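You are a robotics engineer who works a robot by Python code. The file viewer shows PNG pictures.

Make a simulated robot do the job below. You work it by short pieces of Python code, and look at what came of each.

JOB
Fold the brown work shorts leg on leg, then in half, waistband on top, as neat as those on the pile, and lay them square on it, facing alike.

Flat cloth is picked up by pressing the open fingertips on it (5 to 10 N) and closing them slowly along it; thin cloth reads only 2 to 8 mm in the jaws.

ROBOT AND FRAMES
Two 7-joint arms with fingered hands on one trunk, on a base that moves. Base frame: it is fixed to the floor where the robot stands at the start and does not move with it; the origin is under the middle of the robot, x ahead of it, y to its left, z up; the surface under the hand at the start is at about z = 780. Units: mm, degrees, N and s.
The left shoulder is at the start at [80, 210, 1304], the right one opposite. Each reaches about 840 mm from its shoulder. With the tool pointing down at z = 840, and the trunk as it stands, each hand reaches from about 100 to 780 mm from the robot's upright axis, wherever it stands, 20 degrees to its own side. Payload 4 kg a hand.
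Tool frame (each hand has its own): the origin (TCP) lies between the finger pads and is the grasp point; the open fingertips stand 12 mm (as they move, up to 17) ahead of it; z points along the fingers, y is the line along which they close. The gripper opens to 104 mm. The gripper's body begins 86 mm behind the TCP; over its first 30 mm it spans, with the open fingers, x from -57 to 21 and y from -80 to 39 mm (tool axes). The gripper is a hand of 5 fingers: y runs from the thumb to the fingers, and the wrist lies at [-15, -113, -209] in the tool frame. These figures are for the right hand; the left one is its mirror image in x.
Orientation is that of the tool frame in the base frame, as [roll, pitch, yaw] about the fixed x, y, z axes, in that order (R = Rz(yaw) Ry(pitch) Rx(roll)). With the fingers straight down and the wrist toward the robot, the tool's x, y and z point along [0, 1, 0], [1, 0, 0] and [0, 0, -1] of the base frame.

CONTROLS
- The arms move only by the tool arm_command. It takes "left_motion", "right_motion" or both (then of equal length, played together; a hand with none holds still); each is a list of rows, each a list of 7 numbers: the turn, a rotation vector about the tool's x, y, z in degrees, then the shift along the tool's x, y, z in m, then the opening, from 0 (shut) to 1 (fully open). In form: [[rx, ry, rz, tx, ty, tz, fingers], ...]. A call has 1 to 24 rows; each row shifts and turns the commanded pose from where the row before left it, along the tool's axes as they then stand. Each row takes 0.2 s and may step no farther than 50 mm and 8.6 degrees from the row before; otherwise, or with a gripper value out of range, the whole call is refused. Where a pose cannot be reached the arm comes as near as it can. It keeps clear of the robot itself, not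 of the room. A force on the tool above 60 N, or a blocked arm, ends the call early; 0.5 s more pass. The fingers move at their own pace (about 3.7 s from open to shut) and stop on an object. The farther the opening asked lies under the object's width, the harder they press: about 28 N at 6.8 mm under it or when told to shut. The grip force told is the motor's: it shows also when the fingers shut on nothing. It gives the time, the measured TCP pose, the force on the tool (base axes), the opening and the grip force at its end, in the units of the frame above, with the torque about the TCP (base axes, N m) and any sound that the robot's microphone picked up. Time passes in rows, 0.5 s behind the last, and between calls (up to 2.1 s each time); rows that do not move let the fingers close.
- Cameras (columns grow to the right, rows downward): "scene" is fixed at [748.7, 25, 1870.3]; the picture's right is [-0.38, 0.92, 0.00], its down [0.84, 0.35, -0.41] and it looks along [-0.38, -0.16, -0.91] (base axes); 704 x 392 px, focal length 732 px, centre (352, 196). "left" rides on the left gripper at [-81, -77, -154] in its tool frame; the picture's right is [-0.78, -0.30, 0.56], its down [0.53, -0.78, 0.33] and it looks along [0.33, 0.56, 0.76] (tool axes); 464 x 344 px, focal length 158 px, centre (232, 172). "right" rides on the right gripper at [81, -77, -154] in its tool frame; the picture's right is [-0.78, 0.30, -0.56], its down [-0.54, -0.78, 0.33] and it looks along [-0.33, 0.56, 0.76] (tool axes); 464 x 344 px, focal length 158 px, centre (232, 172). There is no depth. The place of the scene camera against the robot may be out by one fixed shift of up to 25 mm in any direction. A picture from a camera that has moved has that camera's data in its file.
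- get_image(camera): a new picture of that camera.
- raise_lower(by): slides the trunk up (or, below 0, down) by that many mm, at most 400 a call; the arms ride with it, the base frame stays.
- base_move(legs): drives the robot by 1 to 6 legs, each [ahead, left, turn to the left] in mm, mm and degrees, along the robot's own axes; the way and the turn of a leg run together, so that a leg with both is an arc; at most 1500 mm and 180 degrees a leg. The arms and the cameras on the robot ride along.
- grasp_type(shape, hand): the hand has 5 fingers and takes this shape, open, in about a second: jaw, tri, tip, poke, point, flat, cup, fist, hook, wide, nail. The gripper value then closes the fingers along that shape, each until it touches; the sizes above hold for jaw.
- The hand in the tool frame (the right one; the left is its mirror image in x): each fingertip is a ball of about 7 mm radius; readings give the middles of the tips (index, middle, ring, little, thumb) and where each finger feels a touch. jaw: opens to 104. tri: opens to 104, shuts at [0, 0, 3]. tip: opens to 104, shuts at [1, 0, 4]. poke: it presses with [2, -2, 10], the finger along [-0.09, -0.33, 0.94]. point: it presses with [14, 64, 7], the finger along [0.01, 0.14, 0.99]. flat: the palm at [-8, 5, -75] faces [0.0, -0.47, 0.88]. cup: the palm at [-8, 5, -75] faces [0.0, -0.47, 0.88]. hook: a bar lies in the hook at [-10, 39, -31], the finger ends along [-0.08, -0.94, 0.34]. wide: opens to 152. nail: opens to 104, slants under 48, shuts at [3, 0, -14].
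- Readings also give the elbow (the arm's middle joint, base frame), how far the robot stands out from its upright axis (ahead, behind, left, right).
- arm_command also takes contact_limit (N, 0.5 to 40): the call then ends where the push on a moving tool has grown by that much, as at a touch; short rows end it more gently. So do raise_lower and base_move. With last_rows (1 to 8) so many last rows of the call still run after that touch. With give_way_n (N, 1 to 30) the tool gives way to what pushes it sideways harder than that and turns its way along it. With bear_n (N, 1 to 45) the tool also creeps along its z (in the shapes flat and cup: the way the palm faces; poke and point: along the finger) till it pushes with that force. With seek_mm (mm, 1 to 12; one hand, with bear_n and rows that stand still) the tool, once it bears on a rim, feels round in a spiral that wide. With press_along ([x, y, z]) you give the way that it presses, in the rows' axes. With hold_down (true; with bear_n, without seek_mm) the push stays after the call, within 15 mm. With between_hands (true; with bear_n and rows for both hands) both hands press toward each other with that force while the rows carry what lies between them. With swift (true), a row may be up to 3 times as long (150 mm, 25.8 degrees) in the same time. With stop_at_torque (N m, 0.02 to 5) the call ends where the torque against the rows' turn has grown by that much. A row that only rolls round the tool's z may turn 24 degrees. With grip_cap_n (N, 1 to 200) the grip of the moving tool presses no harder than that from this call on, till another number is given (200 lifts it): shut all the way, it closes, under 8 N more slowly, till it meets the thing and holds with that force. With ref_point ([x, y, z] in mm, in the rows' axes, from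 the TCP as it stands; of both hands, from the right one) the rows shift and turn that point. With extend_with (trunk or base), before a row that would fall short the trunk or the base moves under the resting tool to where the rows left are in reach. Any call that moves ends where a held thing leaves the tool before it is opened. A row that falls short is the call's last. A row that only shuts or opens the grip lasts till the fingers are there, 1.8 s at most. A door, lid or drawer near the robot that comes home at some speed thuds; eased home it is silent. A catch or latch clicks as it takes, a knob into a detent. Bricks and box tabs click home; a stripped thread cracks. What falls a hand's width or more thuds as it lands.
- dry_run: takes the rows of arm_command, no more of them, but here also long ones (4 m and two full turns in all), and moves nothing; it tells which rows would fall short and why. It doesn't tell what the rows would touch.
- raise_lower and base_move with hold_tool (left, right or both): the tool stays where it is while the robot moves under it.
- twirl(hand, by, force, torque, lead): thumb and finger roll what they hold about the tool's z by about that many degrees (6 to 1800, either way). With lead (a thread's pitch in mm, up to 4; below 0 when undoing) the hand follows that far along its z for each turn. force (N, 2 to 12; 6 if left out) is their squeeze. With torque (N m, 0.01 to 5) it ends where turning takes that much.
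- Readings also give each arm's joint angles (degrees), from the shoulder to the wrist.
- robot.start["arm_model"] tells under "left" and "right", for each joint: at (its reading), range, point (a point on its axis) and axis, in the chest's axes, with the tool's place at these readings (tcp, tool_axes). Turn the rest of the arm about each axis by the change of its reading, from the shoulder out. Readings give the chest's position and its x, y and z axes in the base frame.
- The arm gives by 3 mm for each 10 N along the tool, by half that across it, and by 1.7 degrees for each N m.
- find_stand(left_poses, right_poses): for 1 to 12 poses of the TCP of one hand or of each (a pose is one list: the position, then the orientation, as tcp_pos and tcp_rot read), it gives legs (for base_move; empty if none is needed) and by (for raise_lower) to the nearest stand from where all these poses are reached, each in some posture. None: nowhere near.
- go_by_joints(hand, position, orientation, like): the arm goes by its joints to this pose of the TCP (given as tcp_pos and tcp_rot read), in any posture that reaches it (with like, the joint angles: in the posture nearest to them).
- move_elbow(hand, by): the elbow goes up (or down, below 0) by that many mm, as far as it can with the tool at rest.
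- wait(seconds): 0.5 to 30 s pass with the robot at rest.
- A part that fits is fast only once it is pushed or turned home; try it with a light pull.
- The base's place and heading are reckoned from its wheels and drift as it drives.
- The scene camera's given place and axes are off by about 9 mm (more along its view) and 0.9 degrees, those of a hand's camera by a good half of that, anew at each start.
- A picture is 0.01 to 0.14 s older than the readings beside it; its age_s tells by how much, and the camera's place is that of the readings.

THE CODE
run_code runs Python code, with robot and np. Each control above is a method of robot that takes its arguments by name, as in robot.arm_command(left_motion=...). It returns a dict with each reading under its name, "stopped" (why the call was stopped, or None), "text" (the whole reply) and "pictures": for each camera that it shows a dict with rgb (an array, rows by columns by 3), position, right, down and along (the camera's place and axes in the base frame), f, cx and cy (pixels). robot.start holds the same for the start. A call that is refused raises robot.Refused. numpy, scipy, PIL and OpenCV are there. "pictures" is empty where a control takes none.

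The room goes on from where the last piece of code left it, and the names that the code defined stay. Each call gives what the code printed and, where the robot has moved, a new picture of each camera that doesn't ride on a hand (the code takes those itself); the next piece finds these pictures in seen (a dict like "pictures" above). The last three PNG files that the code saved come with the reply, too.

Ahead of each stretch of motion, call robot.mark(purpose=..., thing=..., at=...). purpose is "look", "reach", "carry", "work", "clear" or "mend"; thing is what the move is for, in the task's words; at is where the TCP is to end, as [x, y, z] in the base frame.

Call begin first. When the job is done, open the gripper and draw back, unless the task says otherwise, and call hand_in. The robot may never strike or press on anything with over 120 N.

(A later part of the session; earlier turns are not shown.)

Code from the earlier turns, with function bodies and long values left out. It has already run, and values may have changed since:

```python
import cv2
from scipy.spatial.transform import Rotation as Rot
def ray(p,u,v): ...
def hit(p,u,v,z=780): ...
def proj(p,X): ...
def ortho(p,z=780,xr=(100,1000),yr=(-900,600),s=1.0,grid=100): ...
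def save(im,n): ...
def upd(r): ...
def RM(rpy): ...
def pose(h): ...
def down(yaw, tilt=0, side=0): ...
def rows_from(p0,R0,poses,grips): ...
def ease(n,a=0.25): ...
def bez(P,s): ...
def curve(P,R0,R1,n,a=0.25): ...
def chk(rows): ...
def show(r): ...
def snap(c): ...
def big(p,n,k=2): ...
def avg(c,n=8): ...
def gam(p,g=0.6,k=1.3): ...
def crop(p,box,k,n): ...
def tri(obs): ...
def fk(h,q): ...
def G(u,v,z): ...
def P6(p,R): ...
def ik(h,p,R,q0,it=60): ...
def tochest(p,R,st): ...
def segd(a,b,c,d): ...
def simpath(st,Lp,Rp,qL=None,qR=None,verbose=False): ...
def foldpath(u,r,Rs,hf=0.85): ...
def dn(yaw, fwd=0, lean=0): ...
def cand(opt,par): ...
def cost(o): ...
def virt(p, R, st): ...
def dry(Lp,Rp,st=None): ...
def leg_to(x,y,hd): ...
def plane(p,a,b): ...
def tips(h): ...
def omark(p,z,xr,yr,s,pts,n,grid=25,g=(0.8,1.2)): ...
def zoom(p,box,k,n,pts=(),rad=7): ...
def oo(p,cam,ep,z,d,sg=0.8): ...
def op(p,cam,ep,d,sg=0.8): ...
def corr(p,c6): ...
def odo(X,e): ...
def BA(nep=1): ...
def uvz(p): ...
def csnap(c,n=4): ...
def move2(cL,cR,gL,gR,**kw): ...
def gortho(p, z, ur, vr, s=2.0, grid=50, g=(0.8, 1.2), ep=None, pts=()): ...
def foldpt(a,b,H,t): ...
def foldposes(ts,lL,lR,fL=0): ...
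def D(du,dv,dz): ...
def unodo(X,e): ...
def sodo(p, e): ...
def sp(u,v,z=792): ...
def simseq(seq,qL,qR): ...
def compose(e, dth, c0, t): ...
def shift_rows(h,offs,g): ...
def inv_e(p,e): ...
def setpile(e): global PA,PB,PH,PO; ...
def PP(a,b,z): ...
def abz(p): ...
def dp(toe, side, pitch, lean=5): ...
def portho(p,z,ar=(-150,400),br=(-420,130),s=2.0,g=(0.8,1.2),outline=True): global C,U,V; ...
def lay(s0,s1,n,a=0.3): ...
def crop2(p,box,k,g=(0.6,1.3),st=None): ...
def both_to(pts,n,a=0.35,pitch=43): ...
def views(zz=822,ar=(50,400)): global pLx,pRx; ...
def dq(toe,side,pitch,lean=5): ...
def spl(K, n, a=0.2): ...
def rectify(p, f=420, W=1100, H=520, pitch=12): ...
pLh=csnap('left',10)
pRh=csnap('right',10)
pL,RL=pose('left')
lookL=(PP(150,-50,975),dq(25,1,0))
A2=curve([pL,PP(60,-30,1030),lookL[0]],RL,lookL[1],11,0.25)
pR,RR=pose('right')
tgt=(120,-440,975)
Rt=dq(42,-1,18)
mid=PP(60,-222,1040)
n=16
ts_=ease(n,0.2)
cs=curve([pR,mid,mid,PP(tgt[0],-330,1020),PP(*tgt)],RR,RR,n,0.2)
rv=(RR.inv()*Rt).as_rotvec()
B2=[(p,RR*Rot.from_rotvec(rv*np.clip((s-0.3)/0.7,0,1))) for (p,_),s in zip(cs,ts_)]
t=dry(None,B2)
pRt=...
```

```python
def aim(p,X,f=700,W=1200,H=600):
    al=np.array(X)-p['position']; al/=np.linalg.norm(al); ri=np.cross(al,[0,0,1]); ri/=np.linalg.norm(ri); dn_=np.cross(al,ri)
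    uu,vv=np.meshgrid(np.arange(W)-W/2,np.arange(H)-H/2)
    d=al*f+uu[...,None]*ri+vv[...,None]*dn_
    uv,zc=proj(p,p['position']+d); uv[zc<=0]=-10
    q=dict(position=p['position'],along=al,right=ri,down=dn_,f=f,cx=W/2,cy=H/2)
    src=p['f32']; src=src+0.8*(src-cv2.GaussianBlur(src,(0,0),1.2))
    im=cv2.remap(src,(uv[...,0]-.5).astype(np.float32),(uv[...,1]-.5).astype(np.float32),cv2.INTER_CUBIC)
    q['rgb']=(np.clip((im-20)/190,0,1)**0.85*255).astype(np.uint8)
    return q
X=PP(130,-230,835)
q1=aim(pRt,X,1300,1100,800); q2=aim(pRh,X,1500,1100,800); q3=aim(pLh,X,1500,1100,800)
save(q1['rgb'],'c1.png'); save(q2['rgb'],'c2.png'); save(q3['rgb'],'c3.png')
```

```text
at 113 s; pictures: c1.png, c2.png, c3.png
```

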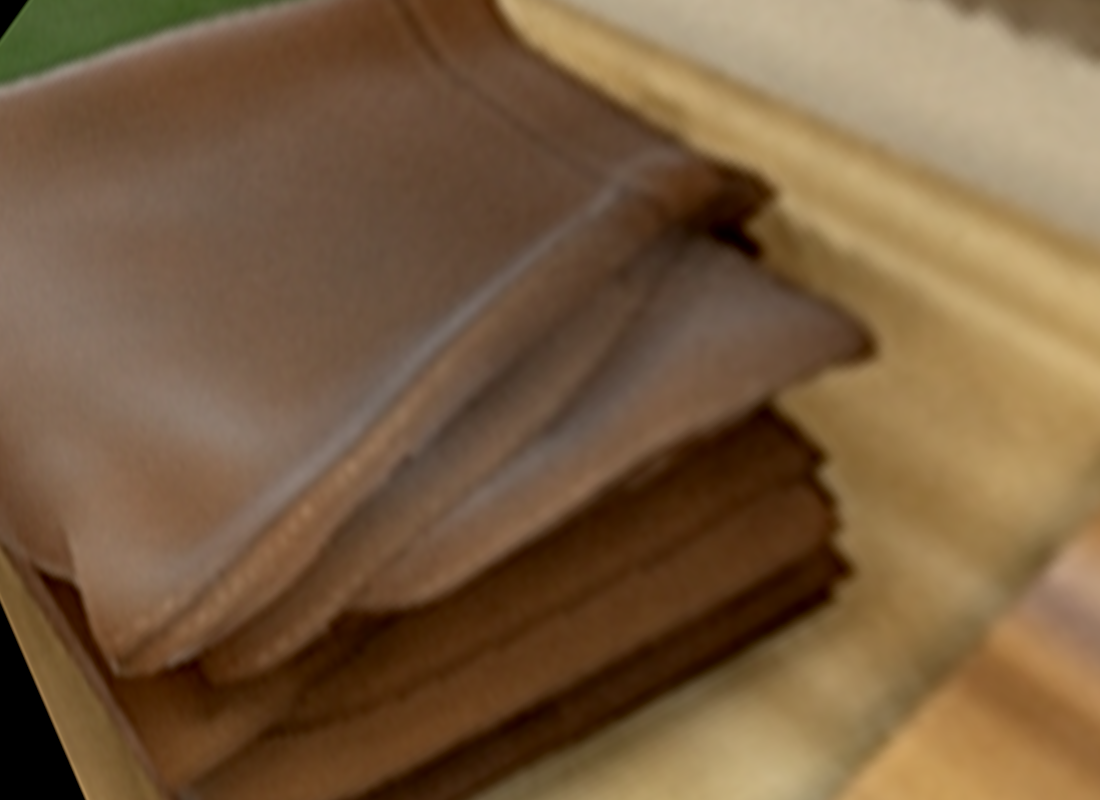

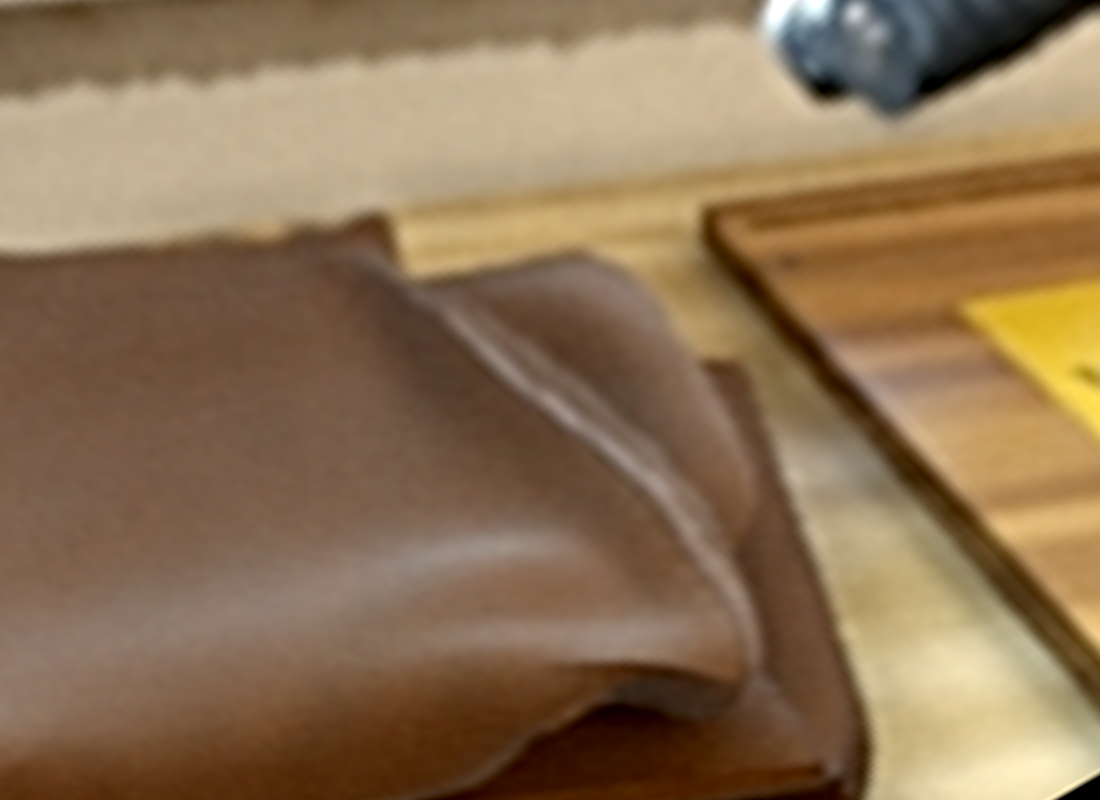

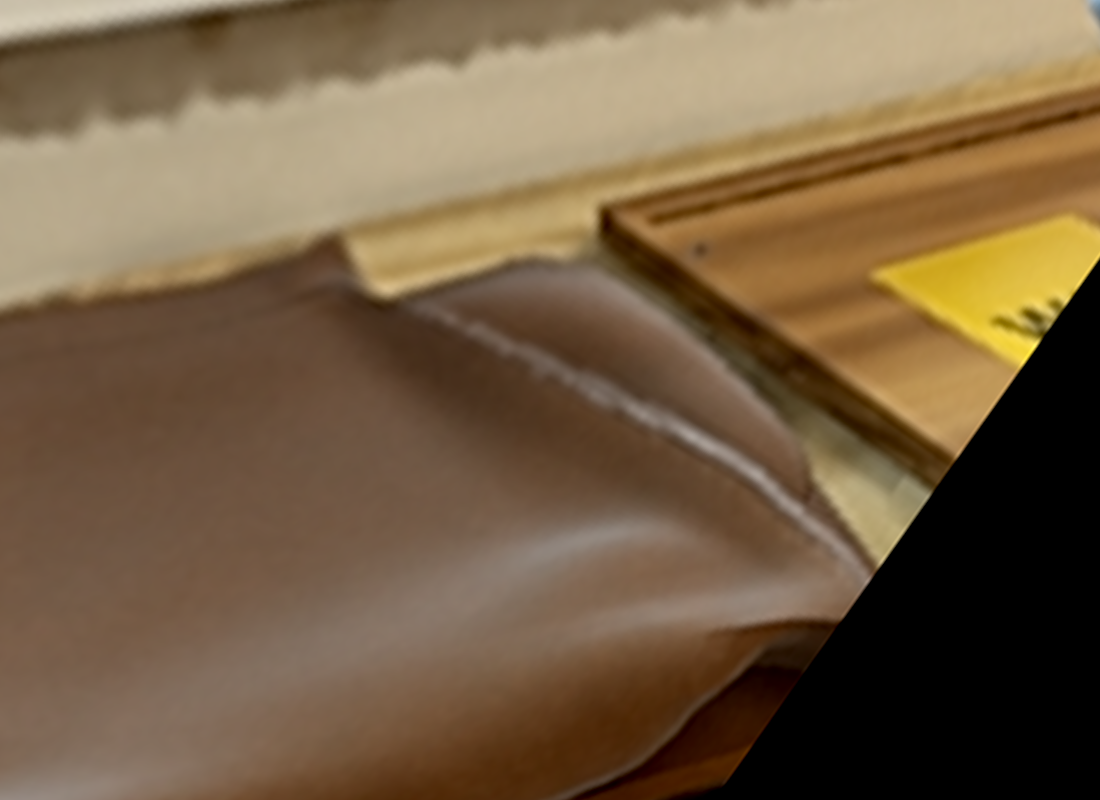

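```python
for nm,obs in [('hem hump top',[(q2,585,252),(q3,540,258)]),('hem corner',[(q1,875,348),(q2,655,290)]),('waist lower corner',[(q1,778,195),(q2,383,213),(q3,338,235)]),('waist top corner',[(q1,690,150),(q2,345,245)]),('notch',[(q1,348,608),(q2,738,555)]),('fold outer corner',[(q1,118,675),(q2,740,690)]),('pile NR',[(q1,170,790),(q2,838,768)])]:
    X,e=tri(obs); print(nm,abz(X),e)
print('waist centre',abz(tri([(pRt,163,63),(pRh,129,171),(pLh,278,219)])[0]))
print('waistband mid',[abz(hit(pRt,167,90,z)) for z in (832,838,844)])
# height of edge points along the leg's outer edge, if it lay at b=-275/-285/-295
for px in [(875,348),(775,395),(640,460),(500,560),(400,610)]:
    print(px,[abz(hit(q1,*px,z)).tolist() for z in (820,828,836)])
for px in [(655,290),(700,370),(740,450),(755,500)]:
    print(px,[abz(hit(q2,*px,z)).tolist() for z in (820,828,836)])
```

```text
hem hump top [ 192.6 -252.   849.4] [0.2, 0.2]
hem corner [ 212.2 -276.5  831.5] [8.3, 8.3]
waist lower corner [ 254.1 -196.   838.1] [3.2, 5.2, 3.7]
waist top corner [ 232.2 -174.7  844.1] [5.1, 5.1]
notch [  44.4 -262.1  840.8] [0.1, 0.1]
fold outer corner [  -6.2 -248.8  844.9] [1.0, 1.0]
pile NR [  -9.4 -270.   823.7] [1.4, 1.4]
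waist centre [246.4 -20.  860.3]
waistband mid [array([251.8, -84.4, 832. ]), array([245. , -92.9, 838. ]), array([ 238.2, -101.3,  844. ])]
(875, 348) [[234.8, -261.3, 820.0], [226.7, -266.7, 828.0], [218.6, -272.1, 836.0]]
(775, 395) [[194.6, -257.4, 820.0], [187.7, -262.9, 828.0], [180.8, -268.4, 836.0]]
(640, 460) [[144.7, -253.0, 820.0], [139.3, -258.7, 828.0], [133.9, -264.3, 836.0]]
(500, 560) [[91.2, -258.1, 820.0], [87.4, -263.6, 828.0], [83.6, -269.2, 836.0]]
(400, 610) [[61.2, -255.7, 820.0], [58.3, -261.3, 828.0], [55.4, -266.9, 836.0]]
(655, 290) [[217.0, -281.7, 820.0], [202.7, -278.1, 828.0], [188.3, -274.5, 836.0]]
(700, 370) [[162.6, -284.0, 820.0], [150.0, -280.3, 828.0], [137.4, -276.6, 836.0]]
(740, 450) [[117.0, -284.4, 820.0], [105.9, -280.7, 828.0], [94.7, -277.0, 836.0]]
(755, 500) [[92.5, -281.8, 820.0], [82.1, -278.2, 828.0], [71.8, -274.6, 836.0]]
at 113 s; pictures: none, as the robot has not moved
```

```python
pL,RL=pose('left'); pR,RR=pose('right'); n=12
A=curve([pL,PP(-30,160,1000)],RL,dq(40,1,35),n,0.3); B=curve([pR,PP(-20,-420,1040)],RR,dq(32,-1,18),n,0.3)
g=list(np.minimum(1,0.48+0.055*np.arange(1,n+1)))
rl=rows_from(pL,RL,A,g); rr=rows_from(pR,RR,B,g); print(chk(rl),chk(rr))
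t=robot.dry_run(left_motion=rl,right_motion=rr)['text']; print(t)
if t.startswith('every'):
    robot.mark(purpose="clear",thing="draw back from the finished pile",at=[float(x) for x in A[-1][0]])
    r=upd(robot.arm_command(left_motion=rl,right_motion=rr)); show(r)
    pLf=csnap('left',16); pRf=csnap('right',16)
    q4=aim(pLf,PP(130,-70,830),1400,1100,700); q5=aim(pRf,PP(120,-160,830),1200,1100,700)
    save(q4['rgb'],'c1.png'); save(q5['rgb'],'c2.png')
    save(np.hstack([portho(p,838,(-60,340),(-380,80),1.7,g=(0.75,1.5)) for p in (pLf,pRf)]),'o_both.png')
```

```text
(np.float64(3.65), np.float64(24.2), 12) (np.float64(1.18), np.float64(18.5), 12)
every row is in reach
left fingertips at the last pose, as now bent (base frame): [[482.0, -521.0, 1010.0], [494.0, -510.0, 1015.0], [504.0, -499.0, 1024.0], [509.0, -489.0, 1039.0], [457.0, -468.0, 981.0]]
right fingertips at the last pose, as now bent (base frame): [[384.0, -1045.0, 1045.0], [389.0, -1061.0, 1047.0], [395.0, -1077.0, 1052.0], [398.0, -1090.0, 1066.0], [329.0, -1073.0, 1027.0]]
stopped None clock 116.2
left tcp_pos=[469.3, -493.1, 999.8] tcp_rot=[149.4, -18.1, 41.6] force=[-0.5, 0.3, 0.4] width=98.6 gripper_force=0.0 joint angles=[13.7, 21.2, 30.9, 68.3, 58.1, -71.7, -105.9] elbow=[56.0, -511.0, 1119.0]
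right tcp_pos=[356.8, -1062.4, 1040.1] tcp_rot=[162.2, 5.4, 110.2] force=[2.8, -0.3, -0.1] width=96.8 gripper_force=0.1 joint angles=[59.4, 82.6, -124.6, 82.7, 7.2, 0.9, 71.5] elbow=[-40.0, -1204.0, 1378.0]
base [-159.3, -694.3, -11.7] chest [-153.8, -694.8, 1405.1]
at 131 s; pictures: scene, c1.png, c2.png, o_both.png
```

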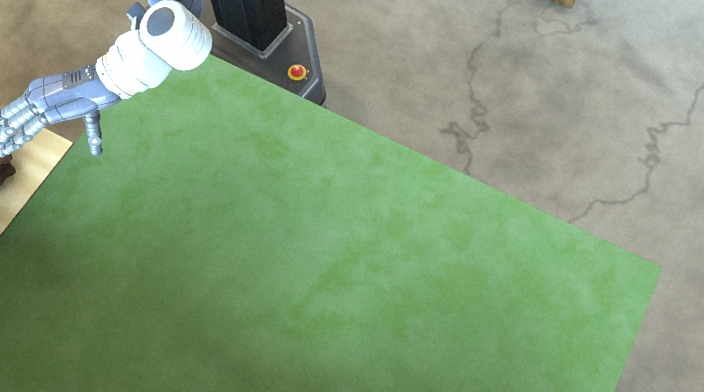

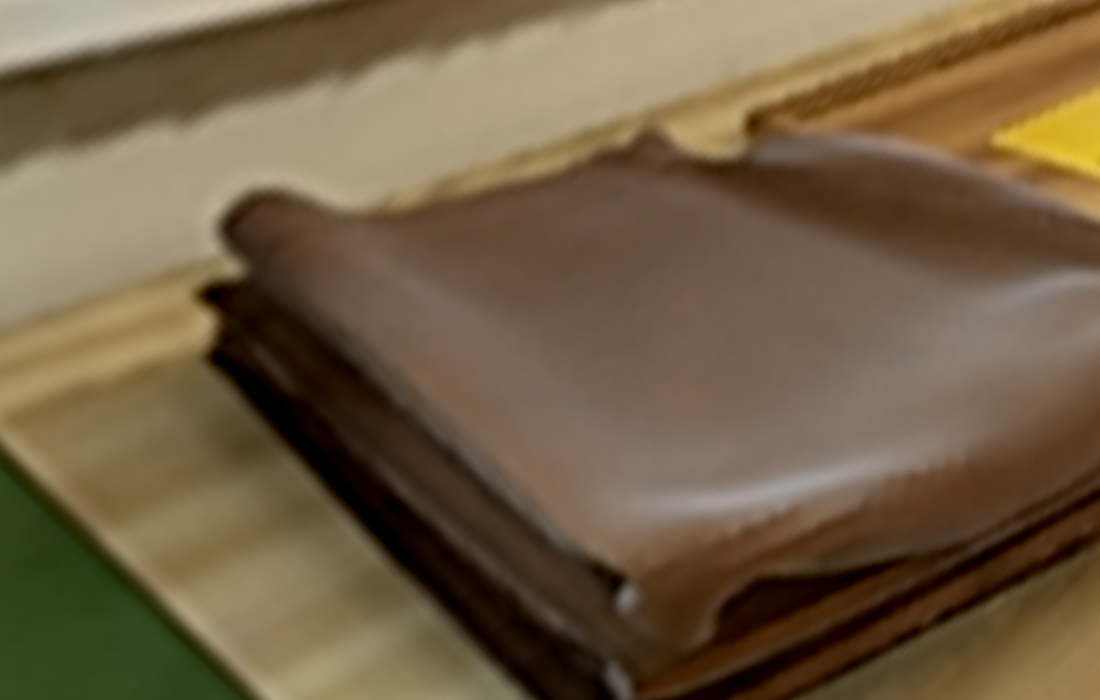

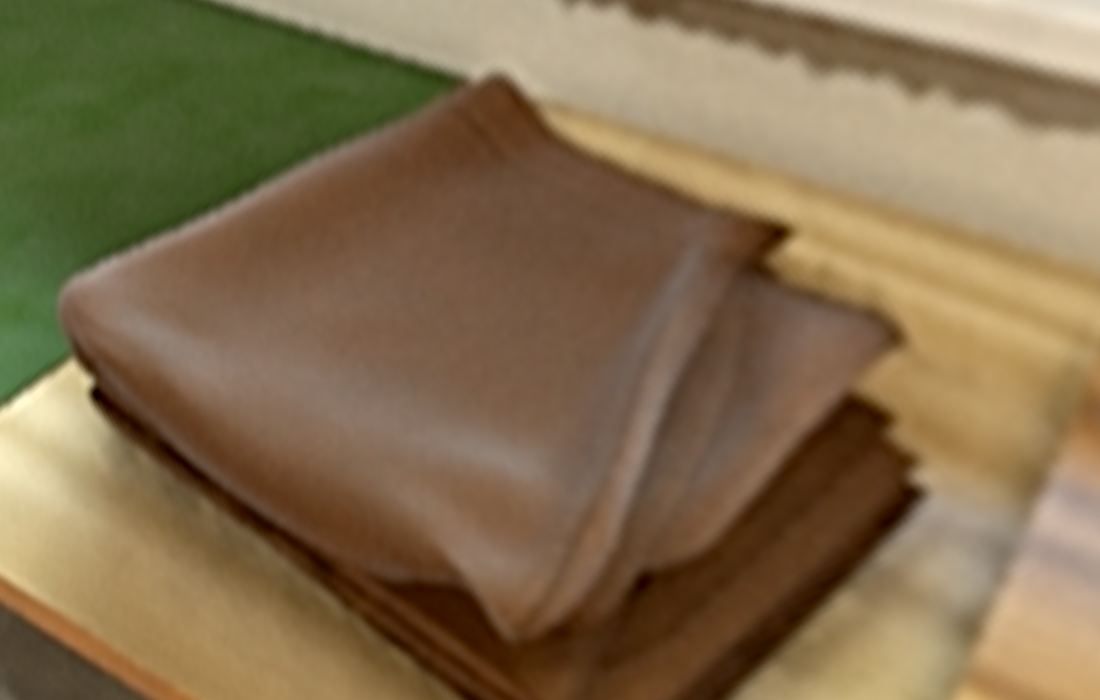

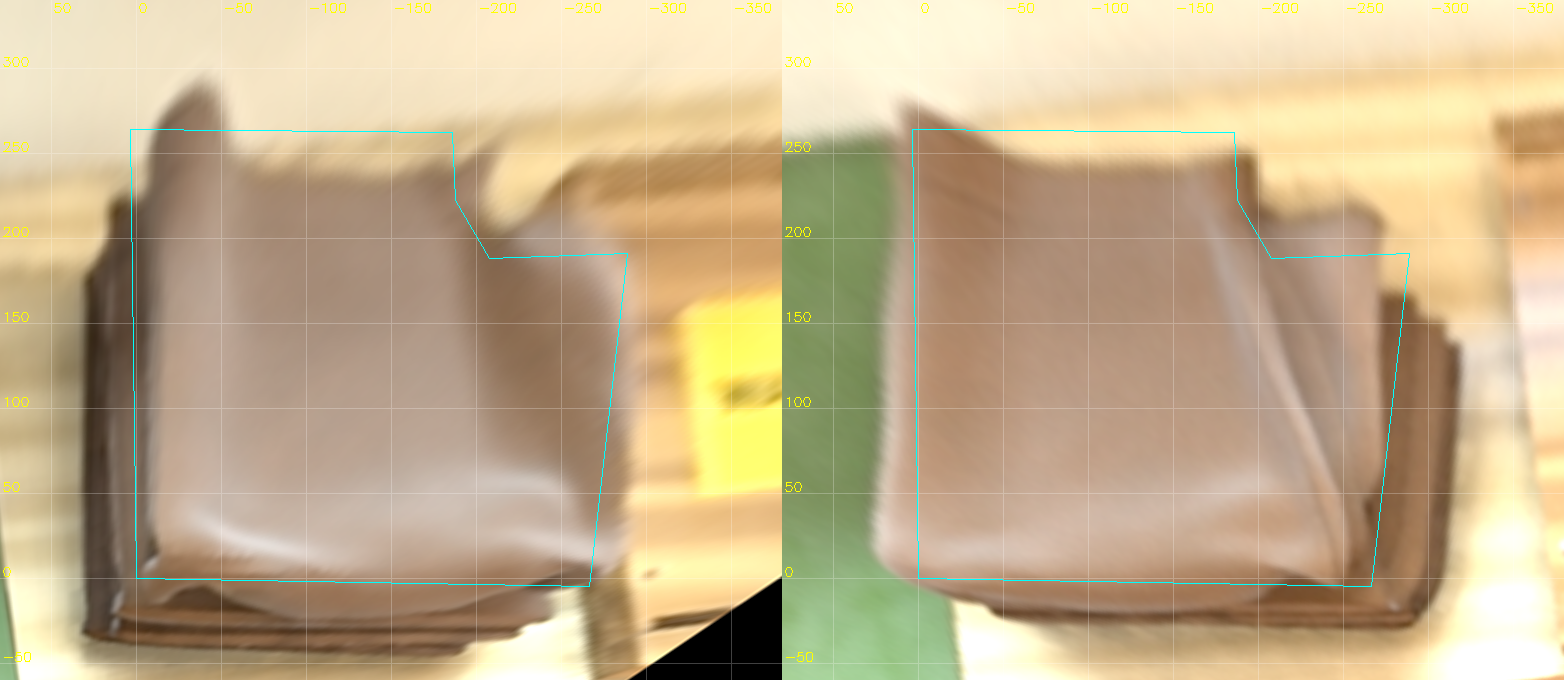

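Request:
hand_in()

```text
Handed in.
```

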